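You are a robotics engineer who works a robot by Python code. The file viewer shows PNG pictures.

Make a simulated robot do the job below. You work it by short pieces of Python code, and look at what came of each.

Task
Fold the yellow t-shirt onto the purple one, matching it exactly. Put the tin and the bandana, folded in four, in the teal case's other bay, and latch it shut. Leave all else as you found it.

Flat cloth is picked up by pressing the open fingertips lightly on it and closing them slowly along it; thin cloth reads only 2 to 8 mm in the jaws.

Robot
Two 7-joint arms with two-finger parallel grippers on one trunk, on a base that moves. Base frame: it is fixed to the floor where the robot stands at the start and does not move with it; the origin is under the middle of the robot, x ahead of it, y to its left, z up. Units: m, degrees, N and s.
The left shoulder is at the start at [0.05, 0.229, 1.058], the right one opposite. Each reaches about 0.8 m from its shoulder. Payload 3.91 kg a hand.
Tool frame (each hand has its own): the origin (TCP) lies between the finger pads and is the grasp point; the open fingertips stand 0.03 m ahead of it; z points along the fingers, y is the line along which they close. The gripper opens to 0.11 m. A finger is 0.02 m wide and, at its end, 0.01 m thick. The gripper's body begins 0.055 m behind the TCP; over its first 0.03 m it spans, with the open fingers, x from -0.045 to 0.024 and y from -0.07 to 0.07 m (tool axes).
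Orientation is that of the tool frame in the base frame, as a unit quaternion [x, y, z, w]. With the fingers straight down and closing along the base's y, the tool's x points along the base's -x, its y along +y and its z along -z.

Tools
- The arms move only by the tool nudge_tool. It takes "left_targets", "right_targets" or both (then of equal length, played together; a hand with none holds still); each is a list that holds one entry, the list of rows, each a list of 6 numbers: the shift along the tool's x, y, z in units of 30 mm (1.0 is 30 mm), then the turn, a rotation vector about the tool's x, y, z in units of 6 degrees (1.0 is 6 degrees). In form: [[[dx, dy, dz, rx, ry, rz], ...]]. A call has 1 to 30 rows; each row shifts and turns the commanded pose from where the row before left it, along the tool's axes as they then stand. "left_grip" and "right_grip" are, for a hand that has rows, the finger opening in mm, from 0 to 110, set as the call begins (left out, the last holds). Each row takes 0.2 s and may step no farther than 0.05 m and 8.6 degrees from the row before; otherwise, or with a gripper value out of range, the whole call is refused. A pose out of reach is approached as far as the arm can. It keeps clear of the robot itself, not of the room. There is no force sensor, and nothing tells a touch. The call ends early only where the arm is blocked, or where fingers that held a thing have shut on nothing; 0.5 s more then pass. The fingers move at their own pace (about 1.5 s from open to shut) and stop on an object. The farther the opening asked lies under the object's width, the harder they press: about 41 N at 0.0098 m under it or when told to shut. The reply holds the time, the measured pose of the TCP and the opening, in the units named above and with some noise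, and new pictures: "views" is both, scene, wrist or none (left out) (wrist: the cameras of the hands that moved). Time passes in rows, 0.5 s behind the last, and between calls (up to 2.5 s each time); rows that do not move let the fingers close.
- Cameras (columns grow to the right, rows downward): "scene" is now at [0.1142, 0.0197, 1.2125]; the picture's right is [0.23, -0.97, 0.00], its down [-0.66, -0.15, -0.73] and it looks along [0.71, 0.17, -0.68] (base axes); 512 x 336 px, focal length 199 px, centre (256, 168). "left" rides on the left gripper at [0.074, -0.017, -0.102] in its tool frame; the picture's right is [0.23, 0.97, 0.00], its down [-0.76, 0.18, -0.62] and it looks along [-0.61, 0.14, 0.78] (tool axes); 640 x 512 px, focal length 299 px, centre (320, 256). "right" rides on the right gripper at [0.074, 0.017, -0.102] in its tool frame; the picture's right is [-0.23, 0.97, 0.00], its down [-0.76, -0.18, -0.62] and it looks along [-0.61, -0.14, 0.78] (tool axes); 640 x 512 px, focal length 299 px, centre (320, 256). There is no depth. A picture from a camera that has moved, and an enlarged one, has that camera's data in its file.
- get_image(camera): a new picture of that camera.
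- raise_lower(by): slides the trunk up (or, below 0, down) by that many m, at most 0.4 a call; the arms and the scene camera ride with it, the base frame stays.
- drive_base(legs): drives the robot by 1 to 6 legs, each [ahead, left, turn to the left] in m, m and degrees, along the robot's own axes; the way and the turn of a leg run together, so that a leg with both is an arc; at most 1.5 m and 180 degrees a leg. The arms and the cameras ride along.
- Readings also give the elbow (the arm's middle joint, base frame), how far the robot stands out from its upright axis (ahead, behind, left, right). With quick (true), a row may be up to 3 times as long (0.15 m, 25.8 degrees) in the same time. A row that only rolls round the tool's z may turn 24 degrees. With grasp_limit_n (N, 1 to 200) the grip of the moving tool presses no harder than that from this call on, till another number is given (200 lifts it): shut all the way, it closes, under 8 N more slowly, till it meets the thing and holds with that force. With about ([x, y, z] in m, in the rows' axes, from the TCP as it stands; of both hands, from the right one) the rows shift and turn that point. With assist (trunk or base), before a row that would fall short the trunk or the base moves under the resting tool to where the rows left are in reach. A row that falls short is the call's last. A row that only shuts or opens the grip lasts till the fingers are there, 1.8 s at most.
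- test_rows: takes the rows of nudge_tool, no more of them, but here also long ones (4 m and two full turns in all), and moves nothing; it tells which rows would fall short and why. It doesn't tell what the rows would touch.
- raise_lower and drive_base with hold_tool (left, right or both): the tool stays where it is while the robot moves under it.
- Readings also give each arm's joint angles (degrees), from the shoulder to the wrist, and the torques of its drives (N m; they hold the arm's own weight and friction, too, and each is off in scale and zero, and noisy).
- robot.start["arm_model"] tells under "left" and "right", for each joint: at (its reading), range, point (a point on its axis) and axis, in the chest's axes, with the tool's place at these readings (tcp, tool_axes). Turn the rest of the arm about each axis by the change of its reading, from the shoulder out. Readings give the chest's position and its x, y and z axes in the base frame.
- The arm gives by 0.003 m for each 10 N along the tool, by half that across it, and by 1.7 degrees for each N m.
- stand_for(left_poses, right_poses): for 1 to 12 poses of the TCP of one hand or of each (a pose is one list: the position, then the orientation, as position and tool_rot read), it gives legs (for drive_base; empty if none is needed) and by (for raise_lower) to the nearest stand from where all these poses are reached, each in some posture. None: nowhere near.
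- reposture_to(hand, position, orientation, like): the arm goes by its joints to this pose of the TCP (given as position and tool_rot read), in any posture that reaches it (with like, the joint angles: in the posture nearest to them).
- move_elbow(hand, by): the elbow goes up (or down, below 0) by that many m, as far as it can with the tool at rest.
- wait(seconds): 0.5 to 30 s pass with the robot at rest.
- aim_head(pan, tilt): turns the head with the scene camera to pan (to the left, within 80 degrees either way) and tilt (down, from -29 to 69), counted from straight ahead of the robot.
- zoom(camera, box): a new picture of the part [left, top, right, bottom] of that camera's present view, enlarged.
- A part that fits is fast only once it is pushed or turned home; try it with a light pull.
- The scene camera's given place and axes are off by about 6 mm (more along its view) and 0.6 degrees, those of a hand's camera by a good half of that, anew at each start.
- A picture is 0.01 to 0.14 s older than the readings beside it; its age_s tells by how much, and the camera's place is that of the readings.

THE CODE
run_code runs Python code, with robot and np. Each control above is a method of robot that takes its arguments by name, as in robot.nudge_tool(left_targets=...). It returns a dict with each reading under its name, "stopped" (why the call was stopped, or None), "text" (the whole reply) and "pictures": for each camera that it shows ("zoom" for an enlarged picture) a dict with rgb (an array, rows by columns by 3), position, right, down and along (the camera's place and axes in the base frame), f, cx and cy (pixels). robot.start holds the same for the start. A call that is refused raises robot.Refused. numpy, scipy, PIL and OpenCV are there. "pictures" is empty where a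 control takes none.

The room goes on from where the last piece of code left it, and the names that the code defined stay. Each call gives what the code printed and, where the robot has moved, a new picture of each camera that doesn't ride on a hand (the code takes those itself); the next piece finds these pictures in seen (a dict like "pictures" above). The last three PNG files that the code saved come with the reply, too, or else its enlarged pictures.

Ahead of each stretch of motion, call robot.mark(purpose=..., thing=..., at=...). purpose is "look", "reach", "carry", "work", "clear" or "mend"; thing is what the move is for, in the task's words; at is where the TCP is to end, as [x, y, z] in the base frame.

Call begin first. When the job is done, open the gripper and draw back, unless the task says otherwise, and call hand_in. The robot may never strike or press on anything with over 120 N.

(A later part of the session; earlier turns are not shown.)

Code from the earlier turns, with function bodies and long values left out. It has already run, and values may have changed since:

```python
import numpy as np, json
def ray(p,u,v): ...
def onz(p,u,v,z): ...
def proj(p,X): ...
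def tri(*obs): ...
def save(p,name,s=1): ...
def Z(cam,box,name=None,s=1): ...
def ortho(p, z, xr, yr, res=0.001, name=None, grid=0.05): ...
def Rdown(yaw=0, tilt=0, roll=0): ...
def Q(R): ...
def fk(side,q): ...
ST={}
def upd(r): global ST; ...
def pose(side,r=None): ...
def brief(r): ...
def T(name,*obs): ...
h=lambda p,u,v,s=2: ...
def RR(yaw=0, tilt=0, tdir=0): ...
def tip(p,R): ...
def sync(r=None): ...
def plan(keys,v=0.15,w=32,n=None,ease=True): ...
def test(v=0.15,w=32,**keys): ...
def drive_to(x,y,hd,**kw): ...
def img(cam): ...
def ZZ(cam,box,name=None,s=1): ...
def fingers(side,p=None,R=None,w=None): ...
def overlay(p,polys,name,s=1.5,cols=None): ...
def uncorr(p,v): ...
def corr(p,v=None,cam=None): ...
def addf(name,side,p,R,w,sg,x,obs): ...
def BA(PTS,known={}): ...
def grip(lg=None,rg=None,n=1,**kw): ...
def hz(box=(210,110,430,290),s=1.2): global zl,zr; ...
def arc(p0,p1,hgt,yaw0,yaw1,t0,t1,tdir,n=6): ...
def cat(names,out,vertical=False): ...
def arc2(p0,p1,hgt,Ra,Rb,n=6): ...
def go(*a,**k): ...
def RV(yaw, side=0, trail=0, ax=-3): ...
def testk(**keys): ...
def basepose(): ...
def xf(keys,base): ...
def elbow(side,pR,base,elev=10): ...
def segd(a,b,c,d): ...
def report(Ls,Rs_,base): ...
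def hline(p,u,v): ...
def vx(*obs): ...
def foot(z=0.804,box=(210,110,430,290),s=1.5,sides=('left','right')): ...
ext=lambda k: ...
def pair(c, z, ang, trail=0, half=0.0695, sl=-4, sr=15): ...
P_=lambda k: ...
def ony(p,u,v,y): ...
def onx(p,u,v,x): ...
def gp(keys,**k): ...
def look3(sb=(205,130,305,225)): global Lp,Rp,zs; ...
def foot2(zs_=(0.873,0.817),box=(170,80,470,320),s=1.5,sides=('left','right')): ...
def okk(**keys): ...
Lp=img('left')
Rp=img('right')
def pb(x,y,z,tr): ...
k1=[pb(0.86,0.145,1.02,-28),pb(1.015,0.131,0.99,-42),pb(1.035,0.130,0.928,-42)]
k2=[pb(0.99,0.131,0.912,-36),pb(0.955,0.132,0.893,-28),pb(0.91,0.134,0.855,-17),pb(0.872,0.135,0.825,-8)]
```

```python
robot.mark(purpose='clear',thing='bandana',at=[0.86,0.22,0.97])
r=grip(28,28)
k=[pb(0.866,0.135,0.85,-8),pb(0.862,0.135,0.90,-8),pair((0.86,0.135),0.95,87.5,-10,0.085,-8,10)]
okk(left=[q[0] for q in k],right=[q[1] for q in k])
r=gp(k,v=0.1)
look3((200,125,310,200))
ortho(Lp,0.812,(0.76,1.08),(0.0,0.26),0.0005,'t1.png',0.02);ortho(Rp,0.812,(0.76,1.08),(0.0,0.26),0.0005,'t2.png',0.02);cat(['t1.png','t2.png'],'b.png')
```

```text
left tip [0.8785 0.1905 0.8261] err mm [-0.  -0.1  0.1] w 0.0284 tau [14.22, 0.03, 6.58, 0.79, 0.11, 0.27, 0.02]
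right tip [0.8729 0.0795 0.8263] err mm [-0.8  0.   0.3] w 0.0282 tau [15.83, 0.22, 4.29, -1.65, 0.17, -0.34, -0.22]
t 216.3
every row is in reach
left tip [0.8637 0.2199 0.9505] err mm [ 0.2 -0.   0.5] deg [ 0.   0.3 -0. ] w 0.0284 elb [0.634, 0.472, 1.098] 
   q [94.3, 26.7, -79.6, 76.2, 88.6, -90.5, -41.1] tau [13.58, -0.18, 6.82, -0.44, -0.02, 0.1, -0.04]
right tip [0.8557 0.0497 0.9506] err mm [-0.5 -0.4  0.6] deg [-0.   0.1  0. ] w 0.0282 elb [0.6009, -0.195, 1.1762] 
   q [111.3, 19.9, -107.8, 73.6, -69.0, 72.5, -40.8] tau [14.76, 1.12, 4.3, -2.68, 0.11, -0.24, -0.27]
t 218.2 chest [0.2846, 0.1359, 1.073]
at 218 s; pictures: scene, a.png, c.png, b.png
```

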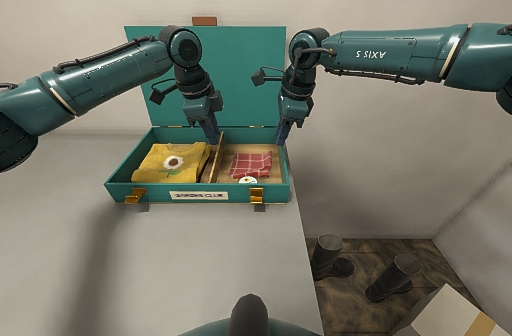

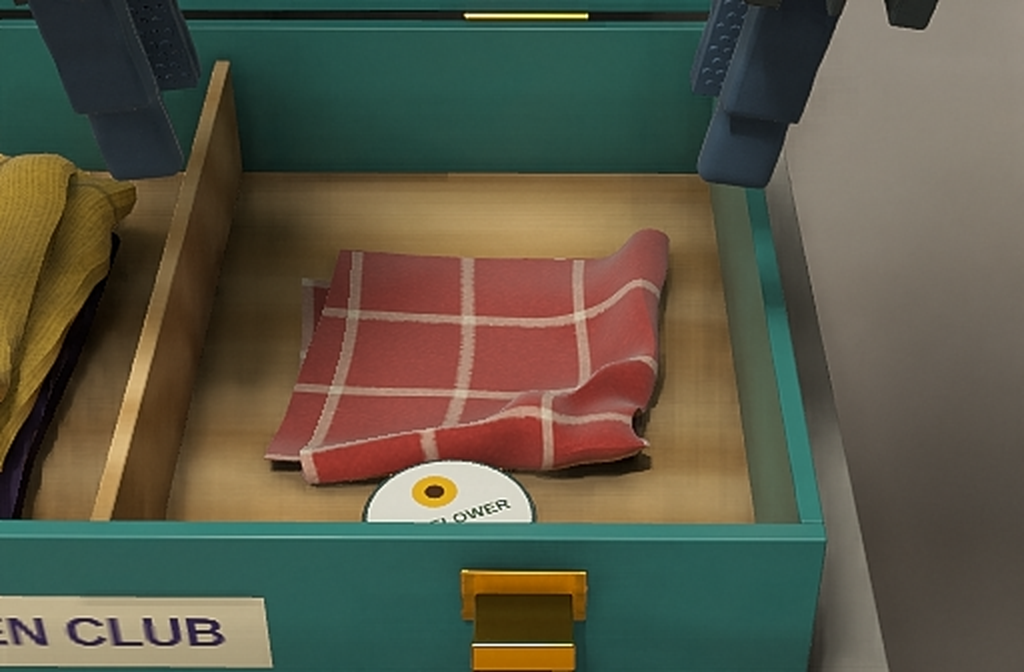

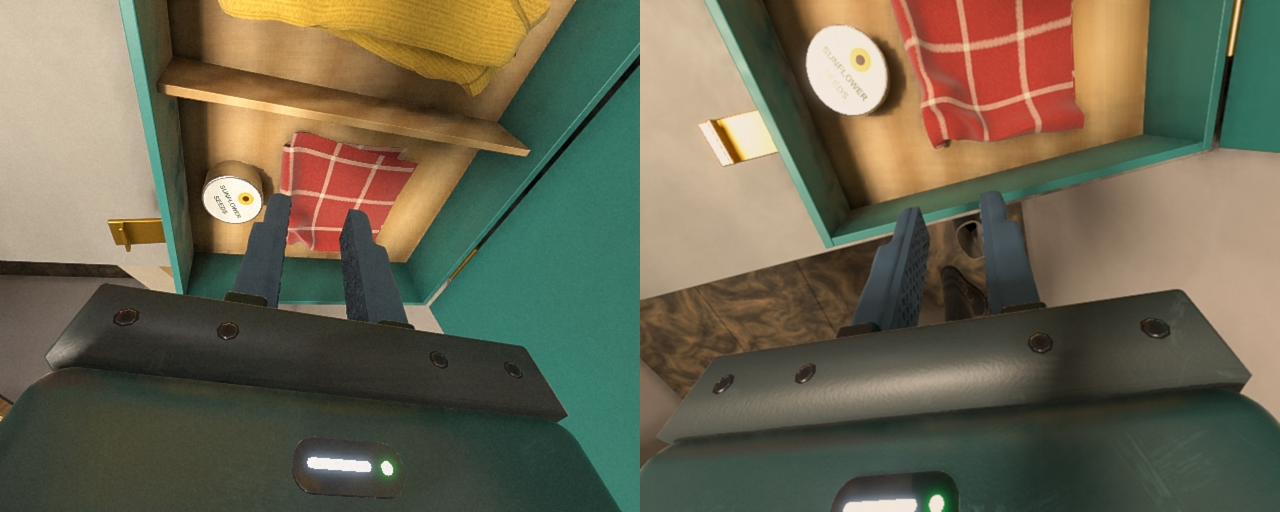

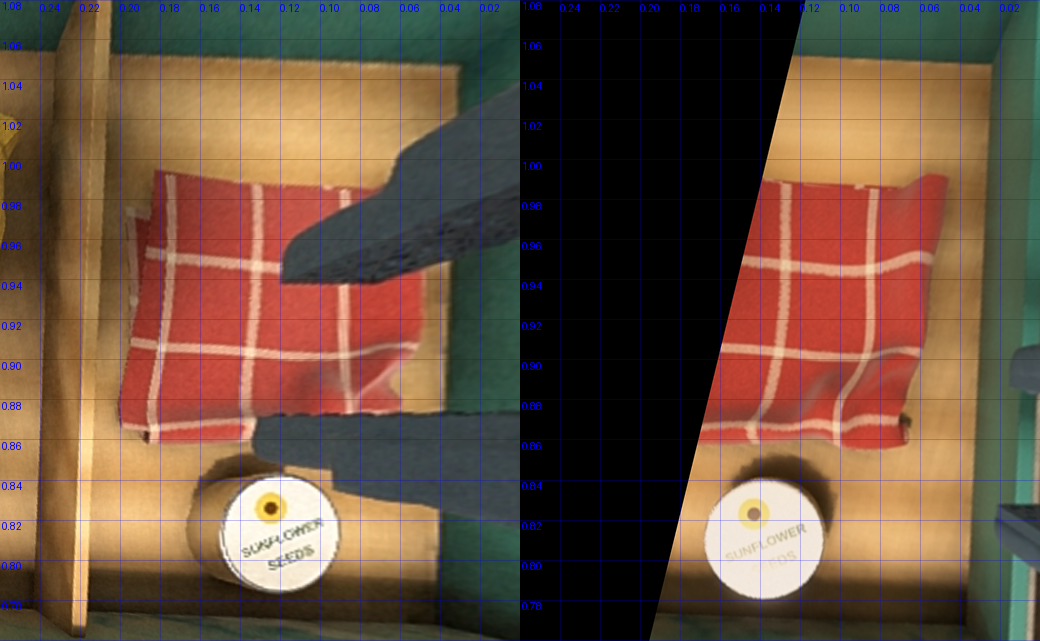

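```python
S=img('scene'); save(S,'s.png',2)
L=img('left'); save(L,'l.png',1.5)
Rr=img('right'); save(Rr,'r.png',1.5)
print(ST['text'])
```

```text
time_s: 218.2
left_position: [0.8589, 0.2243, 0.9798]
left_tool_rot: [0.722, 0.683, 0.008, 0.109]
left_gripper_width: 0.0284
left_joint angles: [94.3, 26.7, -79.6, 76.2, 88.6, -90.5, -41.1]
left_joint torques: [13.58, -0.18, 6.82, -0.44, -0.02, 0.1, -0.04]
left_elbow: [0.634, 0.472, 1.098]
right_position: [0.8504, 0.0447, 0.9797]
right_tool_rot: [0.712, 0.692, 0.122, 0.002]
right_gripper_width: 0.0282
right_joint angles: [111.3, 19.9, -107.8, 73.6, -69.0, 72.5, -40.8]
right_joint torques: [14.76, 1.12, 4.3, -2.68, 0.11, -0.24, -0.27]
right_elbow: [0.6009, -0.195, 1.1762]
left joints allow a turn about the tool's z of: [130.0, -210.0]
right joints allow a turn about the tool's z of: [230.0, -130.0]
trunk travel left (down, up): [-0.293, 0.21]
robot x, y, heading: [0.2823, 0.1358, -2.6]
stands out: [0.62, 0.3, 0.42, 0.39]
chest position: [0.2846, 0.1359, 1.073]
chest axes: [[0.9991, -0.0431, 0.0001], [0.0431, 0.9991, 0.0], [-0.0001, 0.0, 1.0]]
head pan, tilt: [0.1, 40.1]
at 218 s; pictures: s.png, l.png, r.png
```

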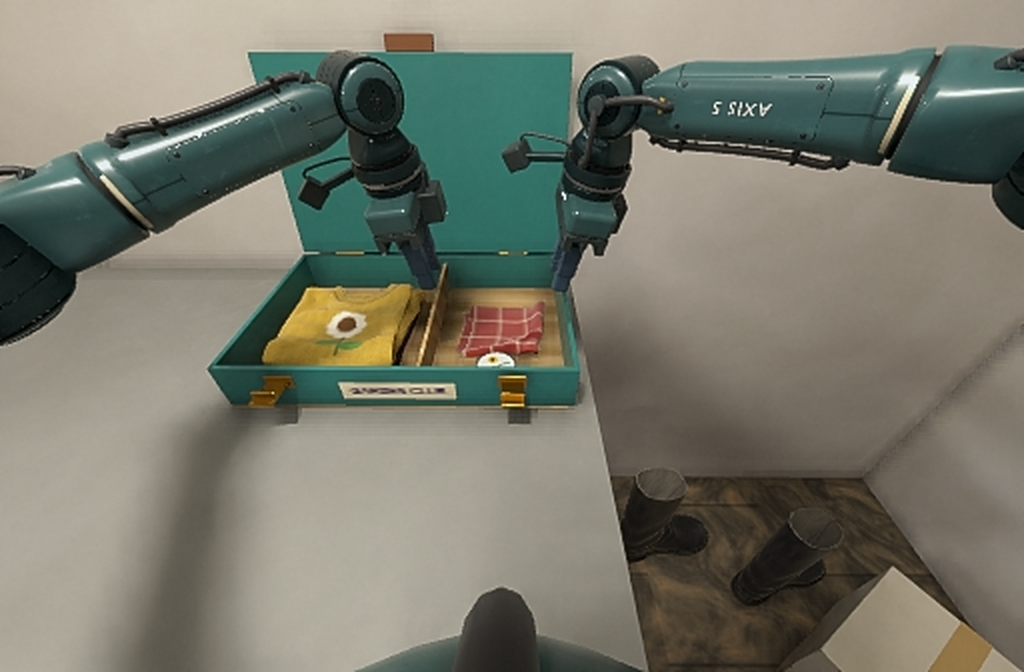

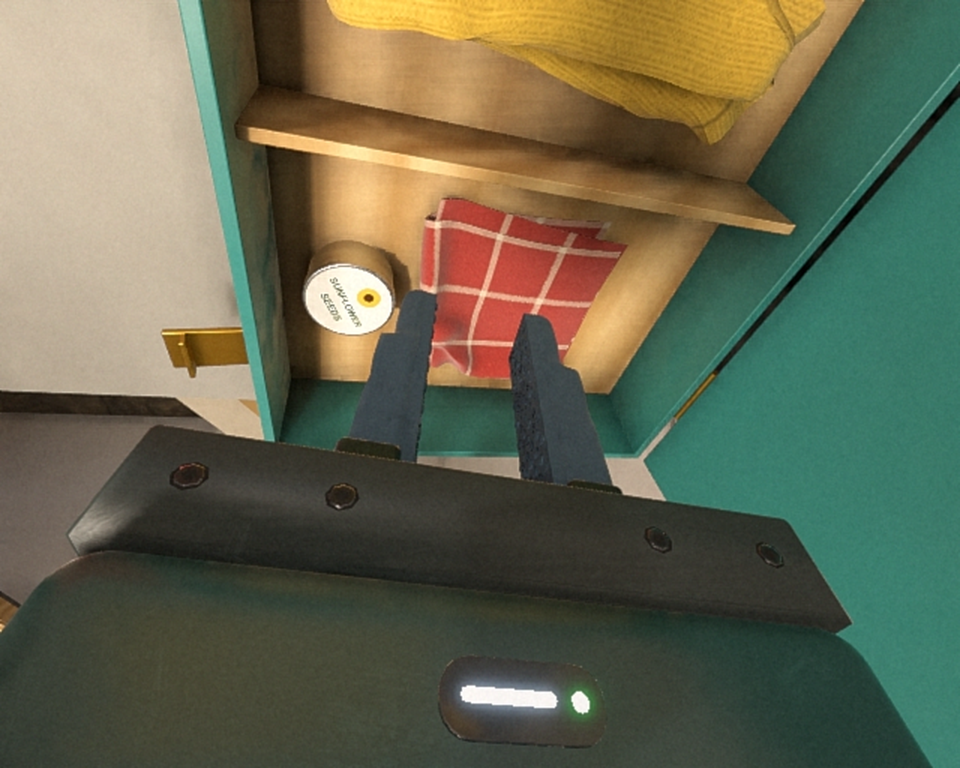

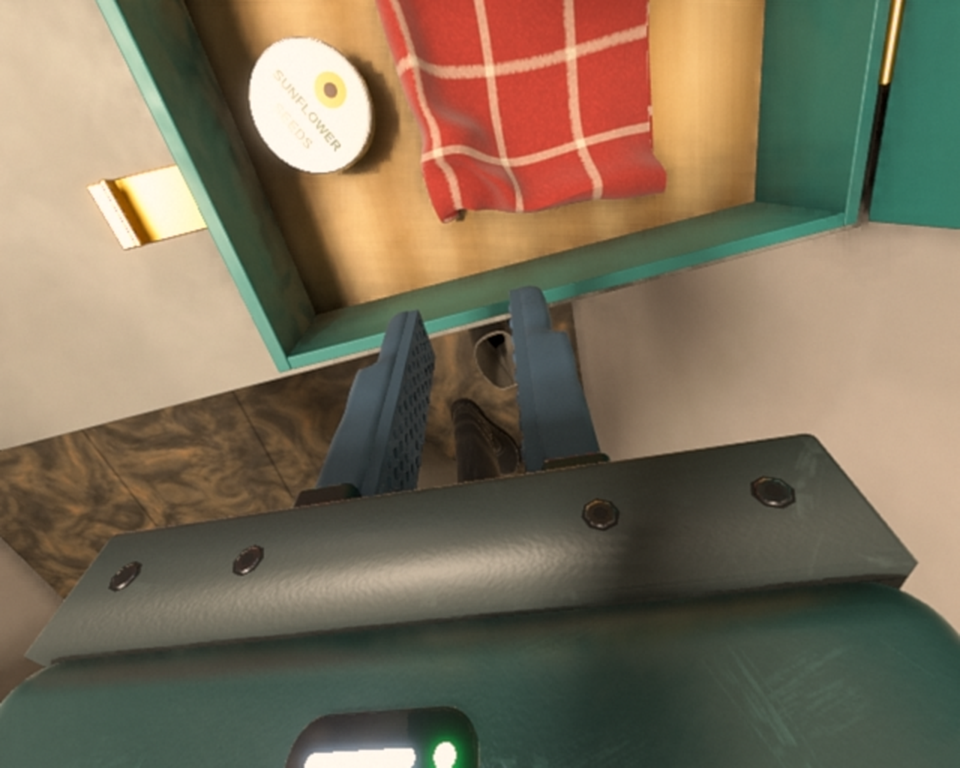

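```python
zl=ZZ('scene',[112,5,300,70],'zl.png',2)
zt=ZZ('scene',[100,170,180,222],'zt.png',2)
zr=ZZ('scene',[216,170,296,222],'zr.png',2)
print(zl['rgb'].shape,zt['rgb'].shape, zl['position'])
for n in ['S1','z1a','za','zb','S3','z3s','z3r','R3','S22','L22','R22']:
    p=globals()[n]; print(n,p['rgb'].shape,np.round(p['position'],3),np.round(p['along'],2),p['f'],p.get('cam'))
```

```text
(336, 512, 3) (336, 512, 3) [0.4063942  0.13148215 1.22641144]
S1 (336, 512, 3) [0.09  0.072 1.23 ] [ 0.55  0.65 -0.53] 198.6 scene
z1a (336, 512, 3) [0.09  0.072 1.23 ] [ 0.55  0.65 -0.53] 333.6 scene
za (336, 512, 3) [0.114 0.02  1.212] [ 0.71  0.17 -0.68] 1016.7 scene
zb (336, 512, 3) [0.114 0.02  1.212] [ 0.71  0.17 -0.68] 1016.7 scene
S3 (336, 512, 3) [0.387 0.418 1.22 ] [ 0.77  0.15 -0.62] 198.6 scene
z3s (336, 512, 3) [0.387 0.418 1.22 ] [ 0.77  0.15 -0.62] 741.3 scene
z3r (512, 640, 3) [0.67  0.386 1.154] [ 0.61 -0.13 -0.78] 612.5 right
R3 (512, 640, 3) [0.67  0.386 1.154] [ 0.61 -0.13 -0.78] 299.1 right
S22 (336, 512, 3) [0.377 0.367 1.388] [ 0.77 -0.03 -0.64] 198.6 scene
L22 (512, 640, 3) [0.66  0.513 1.211] [ 0.6  -0.68 -0.41] 299.1 left
R22 (512, 640, 3) [0.671 0.323 1.25 ] [ 0.53 -0.4  -0.75] 299.1 right
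at 218 s; pictures: zl.png, zt.png, zr.png
```

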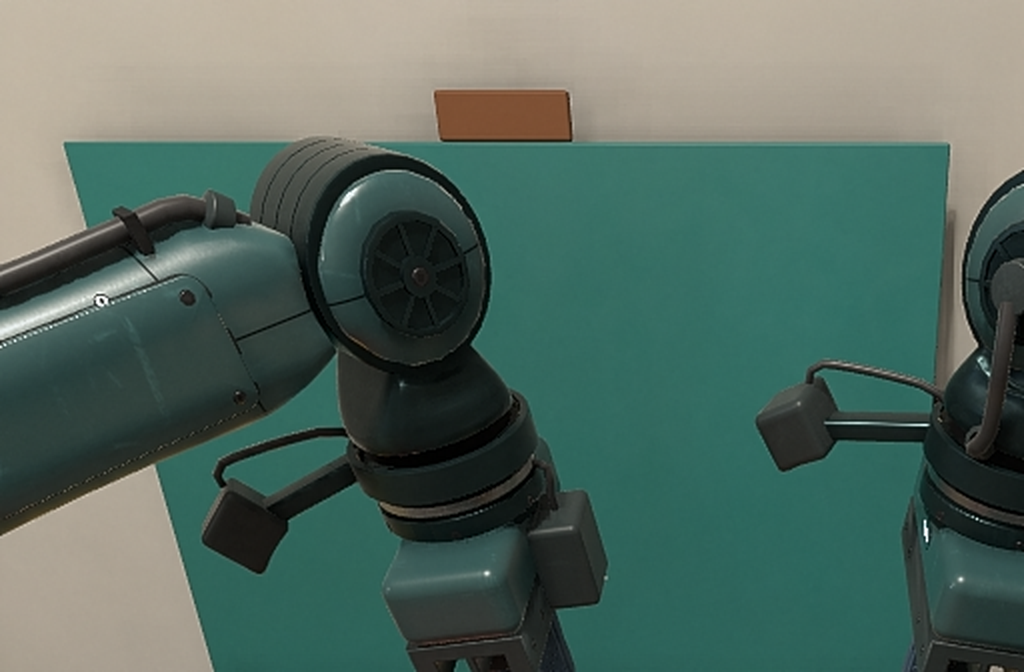

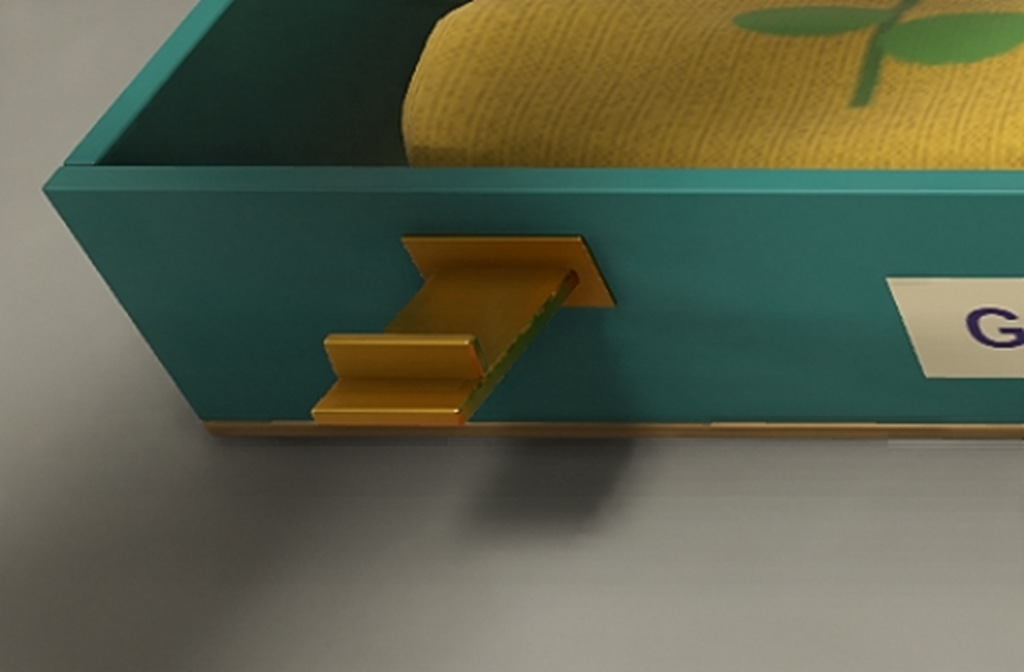

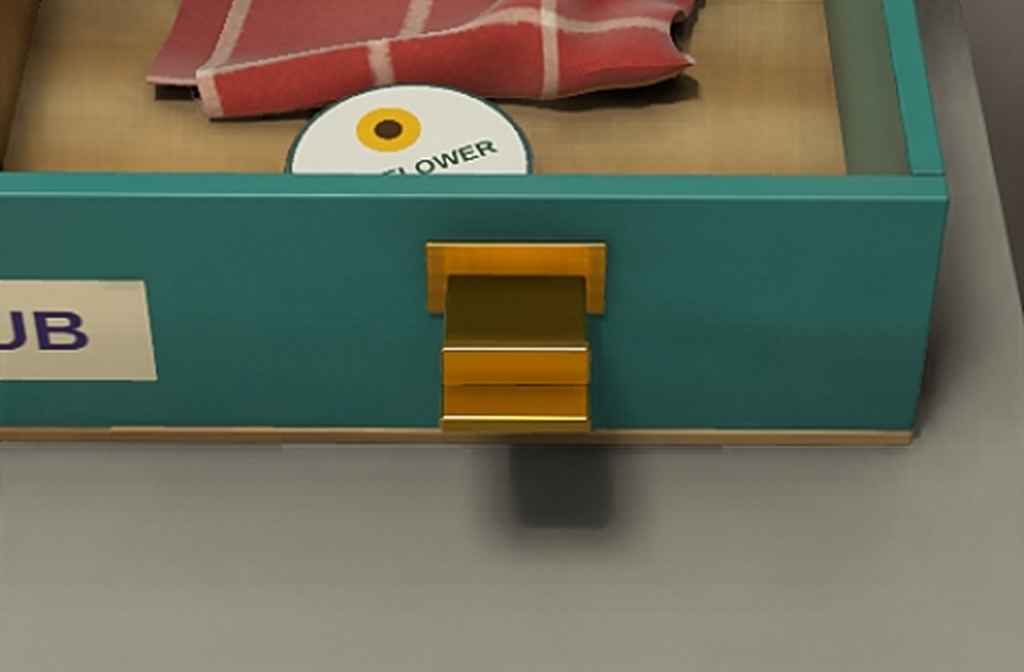

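```python
def C(n):
    p=globals()[n]; q=corr(p); return q
save(C('S3'),'a.png',2); save(C('S22'),'b.png',2); save(C('za'),'c.png',2)
pics=[k for k,v in list(globals().items()) if isinstance(v,dict) and 'rgb' in v and 'position' in v]
tabp=np.array([1.13,0.25,1.19])
for k in pics:
    p=globals()[k]
    uv=proj(p,tabp); a=(tabp-p['position'])@p['along']
    if a>0 and 0<uv[0]<p['rgb'].shape[1] and 0<uv[1]<p['rgb'].shape[0]: print(k,p.get('cam'),np.round(p['position'],2),np.round(uv),p['f'])
```

```text
p right [0.67 0.32 1.25] [616. 116.] 299.1
S1 scene [0.09 0.07 1.23] [448.  58.] 198.6
z1a scene [0.09 0.07 1.23] [405.  30.] 333.6
S3 scene [0.39 0.42 1.22] [361.  26.] 198.6
S4f scene [0.29 0.64 1.22] [426.  25.] 198.6
S5 scene [0.29 0.64 1.22] [426.  24.] 198.6
zl scene [0.41 0.13 1.23] [254.  50.] 540.8
S22 scene [0.38 0.37 1.39] [280.  75.] 198.6
L22 left [0.66 0.51 1.21] [486. 250.] 299.1
R22 right [0.67 0.32 1.25] [616. 116.] 299.1
S scene [0.41 0.13 1.23] [205.  18.] 198.6
at 218 s; pictures: a.png, b.png, c.png
```

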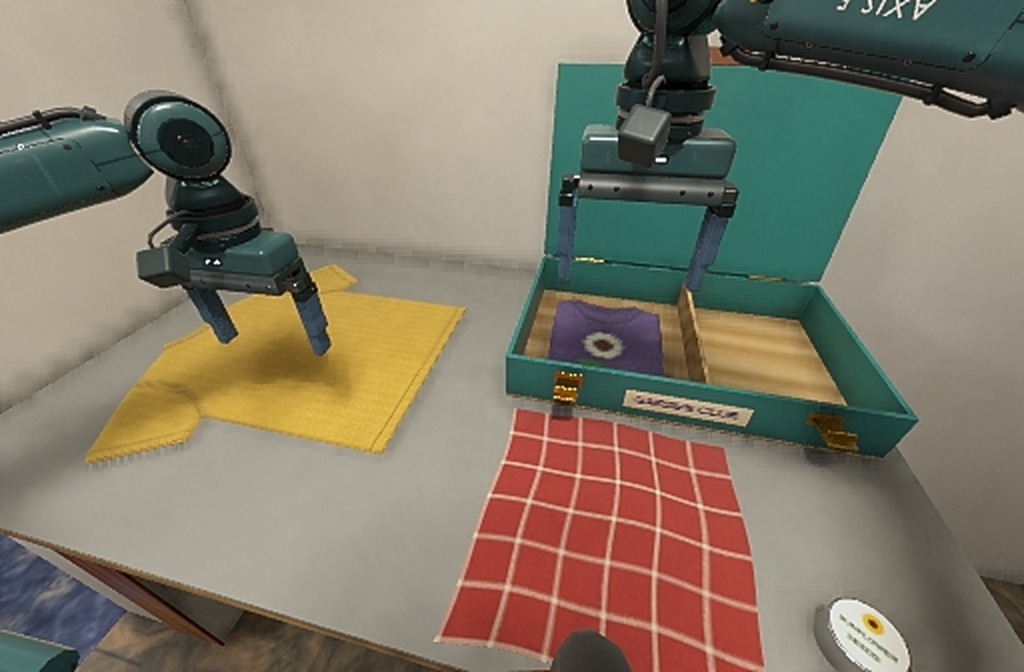

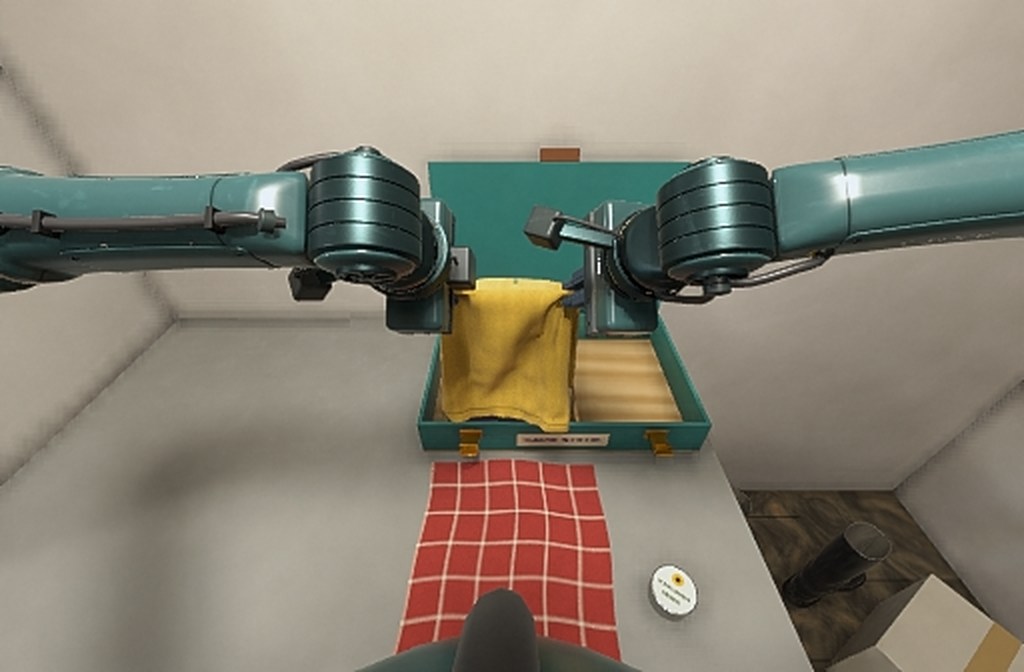

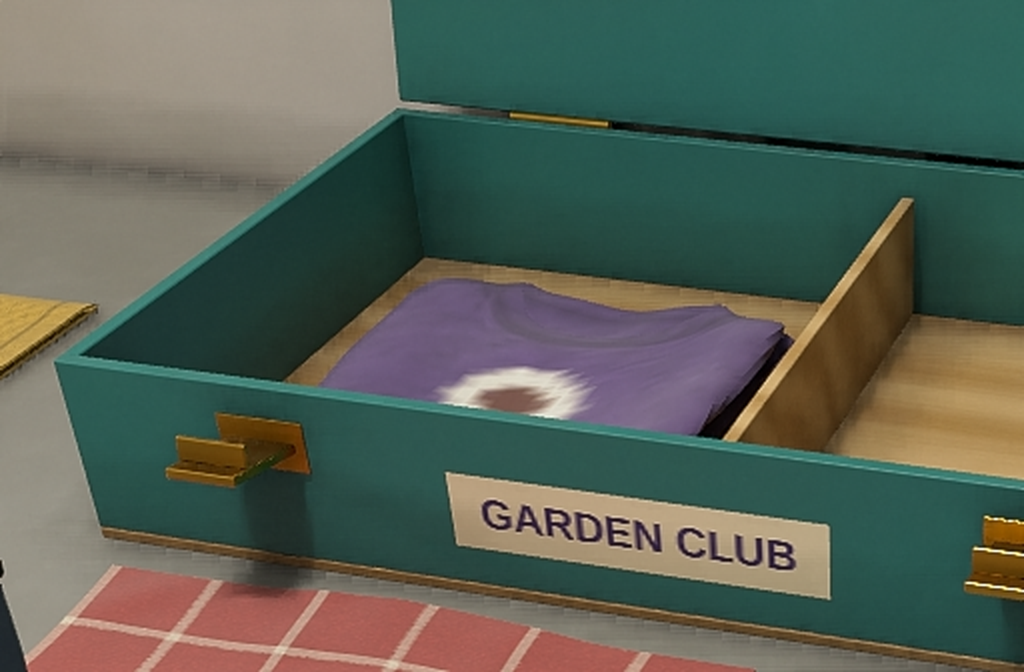

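```python
l22=C('L22'); r22=C('R22'); s22=C('S22'); s3=C('S3'); s1=C('S1'); z1=C('z1a'); zA=C('za'); zB=C('zb')
save(l22,'a.png',2); save(z1,'b.png',2); save(zB,'c.png',2)
```

```text
at 218 s; pictures: a.png, b.png, c.png
```

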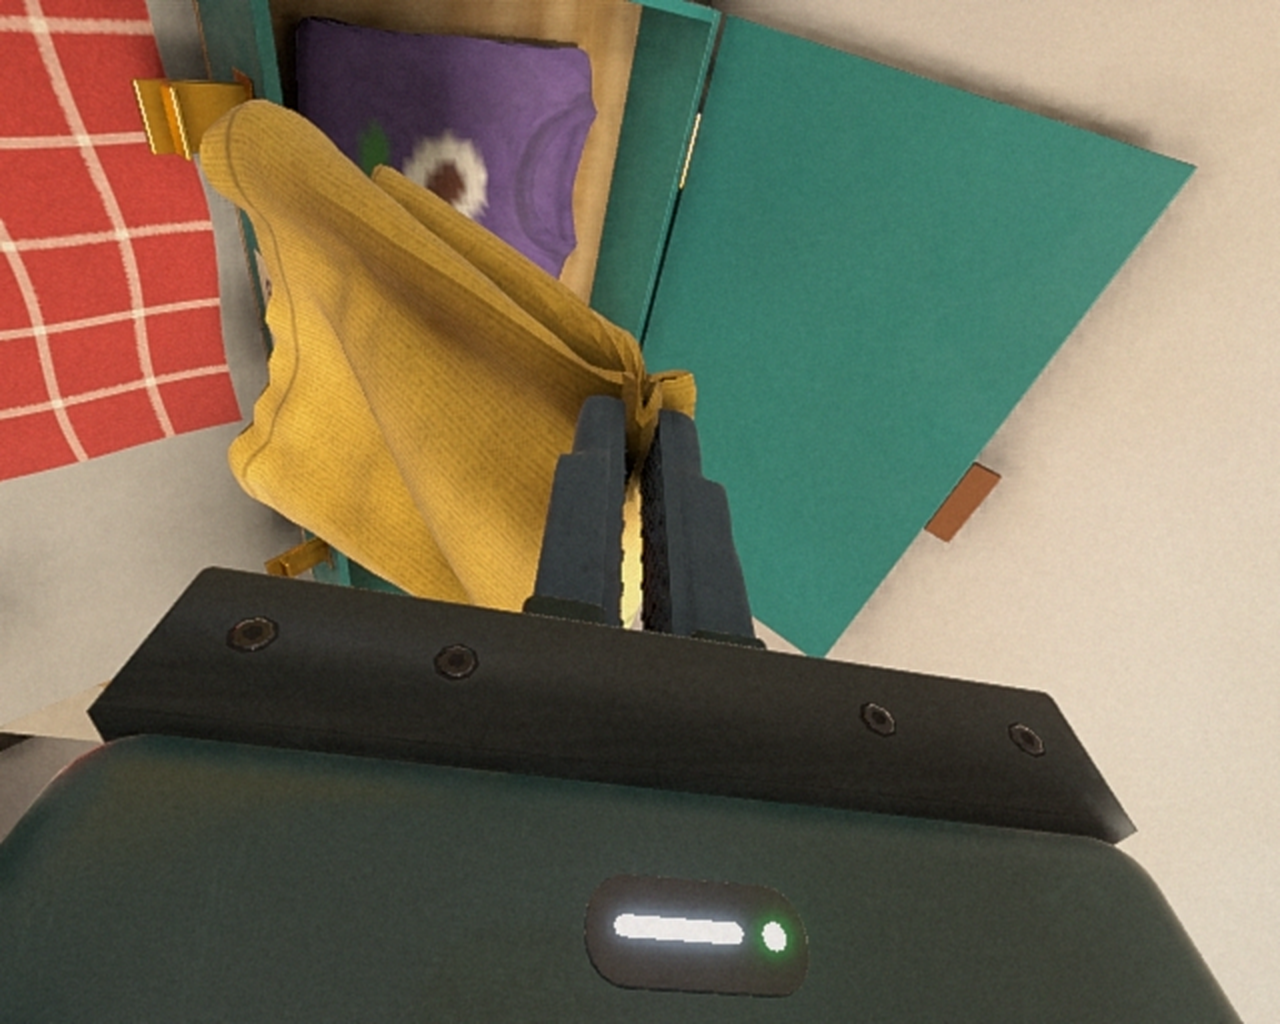

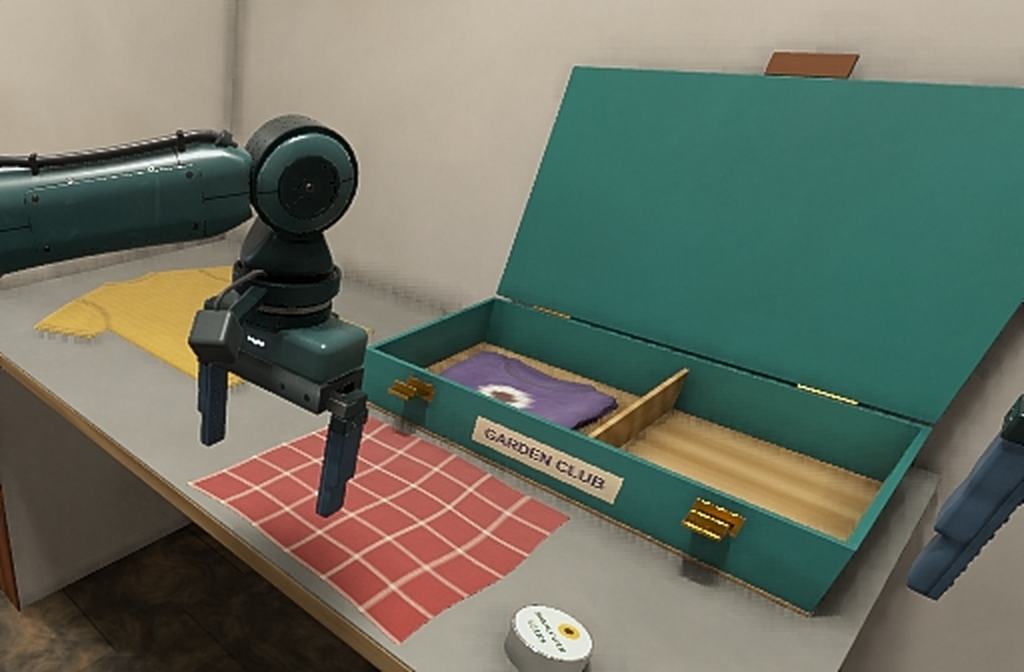

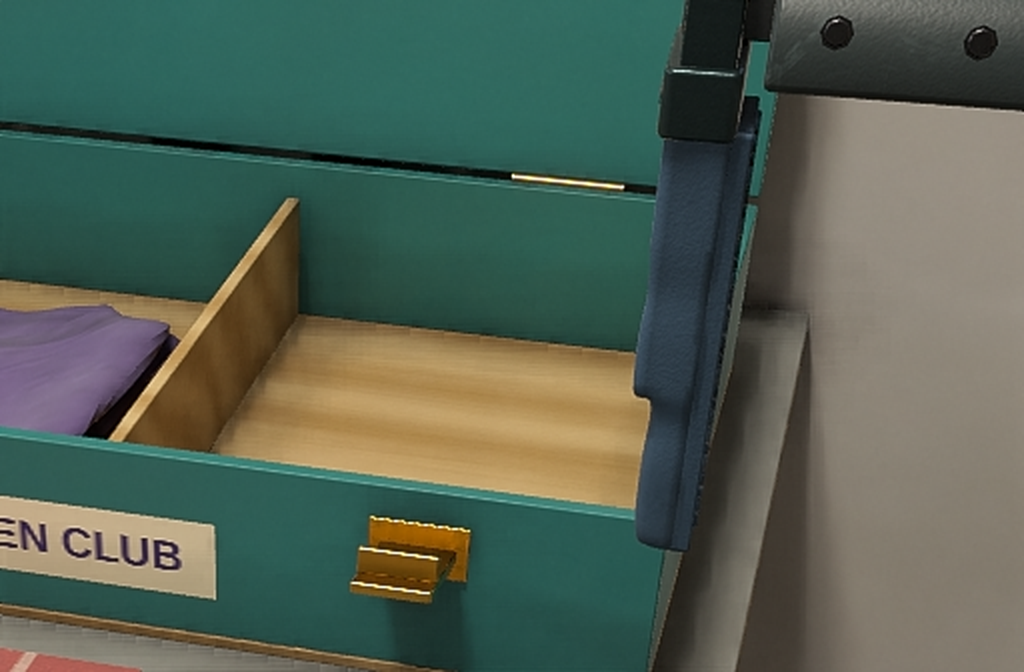

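```python
TLc=T('lid TL',h(zl,65,144),h(l22,1194,166),h(z1,573,68),h(s3,559,64),h(s22,428,163))
TRc=T('lid TR',h(zl,949,146),h(l22,820,661))
tTL=T('tab TL',h(zl,434,92),h(l22,998,478),h(z1,773,53),h(s22,540,149))
tTR=T('tab TR',h(zl,570,93),h(l22,947,542),h(z1,857,55),h(s22,579,149))
tBL=T('tab BL',h(zl,440,140),h(l22,973,464),h(z1,765,74))
tBR=T('tab BR',h(zl,571,141),h(l22,924,529),h(z1,849,78))
lBL=T('lid BL',h(zA,401,99),h(l22,727,15),h(z1,498,291),h(S,305,252))
hL1=T('hingeL l',h(zA,511,116),h(l22,698,115),h(S,335,253))
hL2=T('hingeL r',h(zA,608,123),h(l22,682,187),h(S,363,253))
hR1=T('hingeR l',h(zB,513,176),h(S,516,254),h(L,714,374,1.5))
hR2=T('hingeR r',h(zB,624,186),h(S,545,254),h(L,677,418,1.5),h(Rr,886,84,1.5))
print('latch L')
T('tip top L',h(zt,314,410),h(zA,167,468),h(l22,137,81))
T('tip top R',h(zt,459,411),h(zA,235,477),h(l22,154,153))
T('rib top L',h(zt,326,339),h(zA,177,437),h(l22,170,87))
T('rib top R',h(zt,472,339),h(zA,243,445),h(l22,188,158))
T('plate TL',h(zt,403,238),h(zA,216,414))
T('plate TR',h(zt,581,238),h(zA,300,424))
T('plate BR',h(zt,613,306),h(zA,309,473))
T('root R',h(zt,572,272),h(zA,292,447))
print('latch R')
T('tip top L',h(zr,442,418),h(zB,352,582),h(L,162,330,1.5),h(Rr,88,187,1.5))
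T('tip top R',h(zr,590,419),h(zB,431,592),h(L,172,367,1.5),h(Rr,124,248,1.5))
T('rib top L',h(zr,444,349),h(zB,358,548),h(L,182,343,1.5),h(Rr,102,182,1.5))
T('rib top R',h(zr,589,349),h(zB,437,556),h(L,192,376,1.5),h(Rr,139,245,1.5))
T('case FL',h(zt,44,189),h(zA,55,361))
T('case FR',h(zr,949,198),h(Rr,278,371,1.5))
```

```text
lid TL [1.121  0.4843 1.1718] [0.0006 0.0006 0.0006 0.0003 0.0002]
lid TR [1.1061 0.0161 1.1731] [0.0013 0.0013]
tab TL [1.115  0.2851 1.1945] [0.0005 0.0007 0.0004 0.0013]
tab TR [1.1145 0.2163 1.1946] [0.0018 0.0011 0.0006 0.0017]
tab BL [1.1131 0.2844 1.1749] [0.0011 0.0007 0.0008]
tab BR [1.1118 0.2153 1.1749] [0.0016 0.0012 0.0011]
lid BL [1.0782 0.4841 0.8795] [0.0019 0.0006 0.0033 0.0021]
hingeL l [1.0719 0.4261 0.8778] [0.0017 0.0022 0.0014]
hingeL r [1.0715 0.3763 0.878 ] [0.0013 0.0026 0.0013]
hingeR l [1.072  0.1148 0.8702] [0.0138 0.0178 0.005 ]
hingeR r [1.067  0.0663 0.8723] [0.0114 0.0228 0.0045 0.0079]
latch L
tip top L [0.7301 0.4299 0.8618] [0.0011 0.0014 0.0025]
tip top R [0.7286 0.4029 0.8619] [0.001  0.0008 0.0018]
rib top L [0.7401 0.4296 0.8692] [0.0007 0.0013 0.0017]
rib top R [0.7394 0.4029 0.8692] [0.0004 0.0012 0.0016]
plate TL [0.7749 0.4345 0.8606] [0.0001 0.0001]
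plate TR [0.7725 0.3985 0.8616] [0.0001 0.0001]
plate BR [0.7728 0.3992 0.8415] [0. 0.]
root R [0.7731 0.4041 0.8514] [0.0001 0.0001]
latch R
tip top L [0.7172 0.1307 0.8602] [0.0008 0.0008 0.0008 0.0019]
tip top R [0.7156 0.1036 0.8611] [0.0005 0.0007 0.0002 0.001 ]
rib top L [0.7279 0.13   0.8677] [0.0009 0.0017 0.0013 0.002 ]
rib top R [0.727  0.1034 0.868 ] [0.0006 0.0013 0.0006 0.0015]
case FL [0.7785 0.5005 0.8732] [0.0001 0.0001]
case FR [0.7575 0.0307 0.8742] [0.0004 0.0004]
at 218 s; pictures: none, as the robot has not moved
```

```python
zs=ZZ('scene',[120,125,230,197],'zs.png',2)
zb2=ZZ('scene',[205,125,300,190],'zb2.png',2)
```

```text
at 218 s; pictures: zs.png, zb2.png
```

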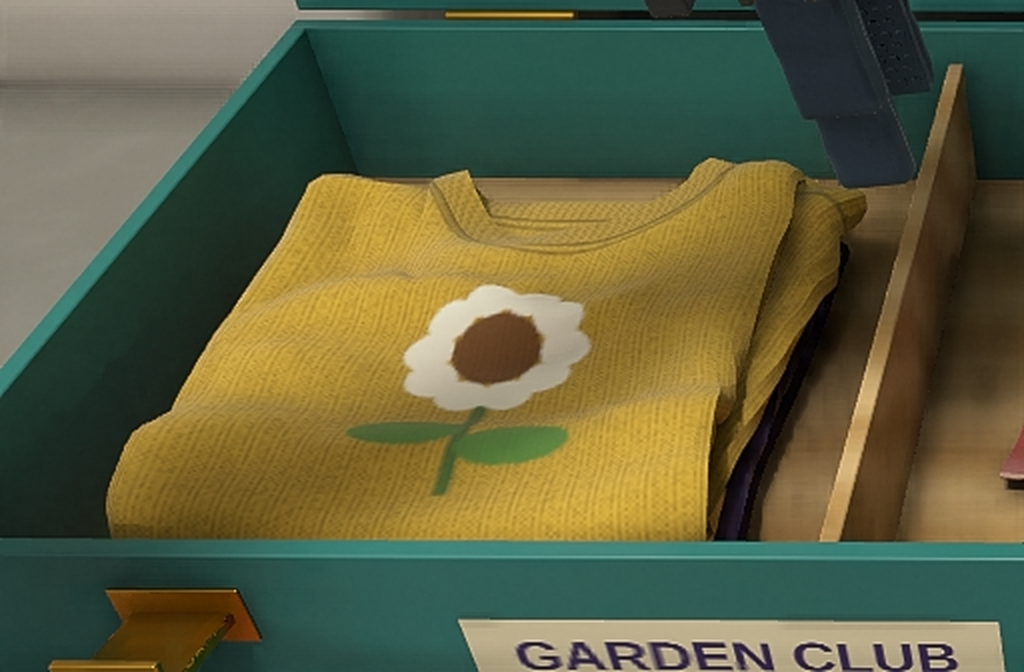

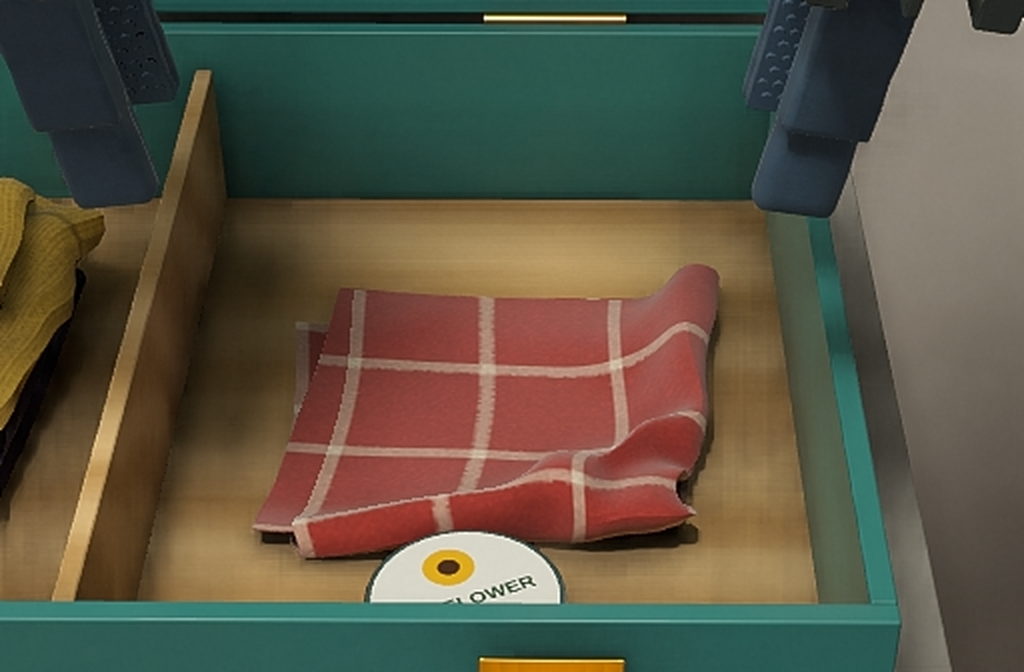

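```python
a_=np.radians(-2.5); U=np.array([np.cos(a_),np.sin(a_),0]); V=np.array([-np.sin(a_),np.cos(a_),0]); Zv=np.array([0,0,1.])
H0=np.array([1.0580,0.0175,0.876]); TH=0.008
def lidax(th):
    t=np.radians(th); return -U*np.cos(t)+Zv*np.sin(t), -U*np.sin(t)-Zv*np.cos(t)
def zdir(psi,phi):
    ps,ph=np.radians(psi),np.radians(phi); return np.cos(ph)*(np.cos(ps)*U+np.sin(ps)*V)-np.sin(ph)*Zv
def cage(th,r,psi,phi,w,vB,c,back=0):
    er,n=lidax(th); z=zdir(psi,phi); g=n-(n@z)*z; g/=np.linalg.norm(g); y=-g; R=np.c_[np.cross(y,z),y,z]
    al=np.arcsin(-z@n)
    B=H0+r*er+vB*V+c*n
    if al<0: B=B+n*vB*np.tan(-al)
    P=B-w/2*g-back*z
    return tip(P,R)
def poke(C,psi,phi):
    # closed fingers, camera on top; C = upper front edge of the fingertips
    z=zdir(psi,phi); x=Zv-(Zv@z)*z; x/=np.linalg.norm(x); R=np.c_[x,np.cross(z,x),z]
    return tip(np.array(C)-0.01*x,R)
def CF(u,v,z):
    # case frame: u from the front wall's outer face (ahead +), v from the right side
    P=H0+(u-0.2995)*U+v*V; P[2]=z; return P
print(CF(0,0,0.874),CF(0,0.469,0.874))
def toCF(P):
    d=np.array(P)-H0; return np.round([d@U+0.2995,d@V,P[2]],4)
for P in [(0.7301,0.4299,0.8618),(0.7286,0.4029,0.8619),(0.7731,0.4041,0.8514),(0.7172,0.1307,0.8602),(0.7156,0.1036,0.8611),(0.7279,0.13,0.8677),(0.7785,0.5005,0.8732),(0.7575,0.0307,0.8742),TLc,TRc,tTL,tTR,tBL,tBR,lBL,hL1]: print(toCF(P))
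cur=basepose()
def Rkeys(psi0,r,w,vB0):
    K=[cage(99,r,psi0,0,w,vB0,0.008,0.06),cage(99,r,psi0,0,w,vB0,0.008)]
    for th in [90,75,60,45,30,18,8]:
        f=(99-th)/91
        K.append(cage(th,r,psi0+(65-psi0)*min(1,f*1.6),10*f,w,vB0+(0.024-vB0)*f,0))
    return K
Lk=[poke(CF(-0.007,0.232,0.912),0,40),poke(CF(-0.028,0.232,0.832),0,40),poke(CF(-0.028,0.386,0.832),0,40),poke(CF(-0.006,0.386,0.885),0,40)]
Rl=[poke(CF(-0.028,0.086,0.832),10,40),poke(CF(-0.006,0.086,0.885),10,40)]
for base,args in [(cur[:3],(35,0.16,0.072,0.072)),((0.28,0.115,10),(48,0.19,0.054,0.052))]:
    print('---',base)
    K=Rkeys(*args)
    print([round(elbow('right',k,base)[3],3) for k in K+Rl],[round(elbow('left',k,base)[3],3) for k in Lk])
    testk(right=xf(K+Rl,base)); testk(left=xf(Lk,base))
```

```text
[0.75878506 0.03056401 0.874     ] [0.77924255 0.49911762 0.874     ]
[-0.0461  0.3977  0.8618]
[-0.0464  0.3707  0.8619]
[-0.002   0.3738  0.8514]
[-0.0459  0.0982  0.8602]
[-0.0463  0.0711  0.8611]
[-0.0352  0.098   0.8677]
[-8.000e-04  4.703e-01  8.732e-01]
[-1.300e-03  1.000e-04  8.742e-01]
[0.342  0.4691 1.1718]
[3.4760e-01 7.0000e-04 1.1731e+00]
[0.3448 0.2698 1.1945]
[0.3472 0.2011 1.1946]
[0.3429 0.2691 1.1749]
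[0.3446 0.1999 1.1749]
[0.2993 0.467  0.8795]
[0.2955 0.4088 0.8778]
--- (np.float64(0.2846), np.float64(0.1359), np.float64(-2.4701410855658334))
[np.float64(0.537), np.float64(0.589), np.float64(0.583), np.float64(0.564), np.float64(0.548), np.float64(0.54), np.float64(0.516), np.float64(0.5), np.float64(0.493), np.float64(0.317), np.float64(0.323)] [np.float64(0.26), np.float64(0.257), np.float64(0.254), np.float64(0.261)]
every row is in reach
every row is in reach
--- (0.28, 0.115, 10)
[np.float64(0.538), np.float64(0.578), np.float64(0.565), np.float64(0.53), np.float64(0.497), np.float64(0.471), np.float64(0.441), np.float64(0.424), np.float64(0.419), np.float64(0.29), np.float64(0.293)] [np.float64(0.308), np.float64(0.302), np.float64(0.308), np.float64(0.317)]
every row is in reach
every row is in reach
at 218 s; pictures: scene
```

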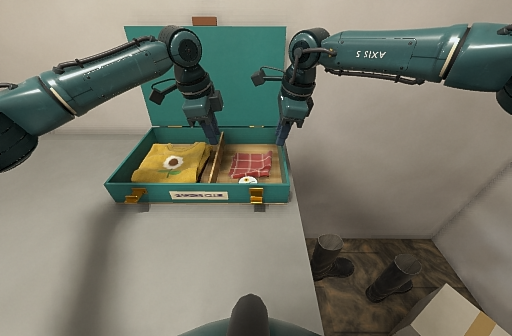

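```python
for psi0,r_ in [(38,0.17),(40,0.17),(37,0.17)]:
    al=np.radians(89-psi0); An=-0.008-0.015*np.tan(al)-0.009; w_=(0.007-An)/np.cos(al); vB=0.015+w_*np.sin(al)
    k=cage(98.7,r_,psi0,0,w_,vB,0.007); print(psi0,r_,round(w_,4),round(vB,4),elbow('right',k,cur[:3])[3])
    testk(right=[cage(98.7,r_,psi0,0,w_,vB,0.007,0.06),k])
psi0,r_,w_,vB0=37,0.17,0.070,0.070
pre=cage(98.7,r_,psi0,0,w_,vB0,0.007,0.055)
Lw=poke(CF(-0.007,0.235,0.912),0,40)
okk(left=[Lw],right=[pre])
rows,ps=plan({'left':[Lw],'right':[pre]},0.15,38)
print(len(rows['left']))
for (pl,Rl_),(pr,Rr_) in list(zip(ps['left'],ps['right']))[::2]:
    print(np.round(pl+0.03*Rl_[:,2],3),np.round(pl+Rl_@[0.074,-0.017,-0.102],3),'|',np.round(pr+0.03*Rr_[:,2],3),np.round(pr+Rr_@[0.074,0.017,-0.102],3),round(elbow('right',(pr,Rr_),cur[:3])[3],3),round(elbow('left',(pl,Rl_),cur[:3])[3],3))
```

```text
38 0.17 0.0676 0.0675 0.5958576050302031
every row is in reach
40 0.17 0.0629 0.0625 0.5994515295438515
every row is in reach
37 0.17 0.0702 0.0703 0.594224859486905
every row is in reach
every row is in reach
14
[0.864 0.22  0.95 ] [0.83  0.313 1.066] | [0.856 0.05  0.95 ] [0.85  0.1   1.094] 0.515 0.507
[0.853 0.226 0.945] [0.823 0.313 1.066] | [0.875 0.05  0.957] [0.867 0.081 1.106] 0.517 0.486
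[0.836 0.235 0.936] [0.809 0.311 1.066] | [0.907 0.05  0.969] [0.891 0.046 1.121] 0.519 0.449
[0.818 0.243 0.929] [0.792 0.306 1.065] | [0.939 0.048 0.983] [0.911 0.012 1.128] 0.521 0.408
[0.801 0.251 0.922] [0.772 0.3   1.063] | [0.971 0.045 0.997] [ 0.928 -0.019  1.129] 0.524 0.366
[0.784 0.257 0.915] [0.748 0.294 1.058] | [1.003 0.039 1.012] [ 0.943 -0.046  1.123] 0.53 0.323
[0.767 0.263 0.908] [0.72  0.288 1.051] | [1.035 0.032 1.028] [ 0.957 -0.067  1.112] 0.54 0.282
[0.756 0.266 0.904] [0.703 0.285 1.046] | [1.054 0.028 1.036] [ 0.965 -0.076  1.104] 0.548 0.259
at 218 s; pictures: scene
```

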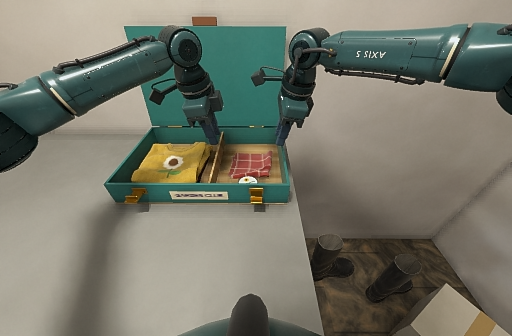

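```python
k0=cage(98.7,r_,psi0,0,w_,vB0,0.007)
robot.mark(purpose='reach',thing="teal case's lid",at=[float(x) for x in k0[0]])
r=go(left=[Lw],right=[pre],lg=2,rg=70,v=0.15,w=38)
L=img('left'); Rr=img('right'); save(L,'l.png',1.5); save(Rr,'r.png',1.5)
```

```text
left tip [0.7557 0.2659 0.9046] err mm [ 0.1 -0.   0.3] deg [ 0.1  0.  -0.1] w 0.0 elb [0.575, 0.5689, 1.0999] 
   q [98.2, 47.7, -104.9, 137.2, 36.8, -82.7, -83.1] tau [8.61, -0.17, 6.0, -0.62, -0.62, -0.11, 0.05]
right tip [1.0538 0.0272 1.0371] err mm [ 0.1 -0.3  0.5] deg [ 0.1 -0.1  0.1] w 0.0704 elb [0.6009, -0.2251, 1.0159] 
   q [77.4, 25.9, -71.8, 59.7, -56.0, 7.5, -35.6] tau [16.52, 0.73, 4.62, 1.45, 0.23, -0.76, -0.26]
t 221.3 chest [0.2847, 0.1359, 1.0727]
at 221 s; pictures: scene, l.png, r.png
```

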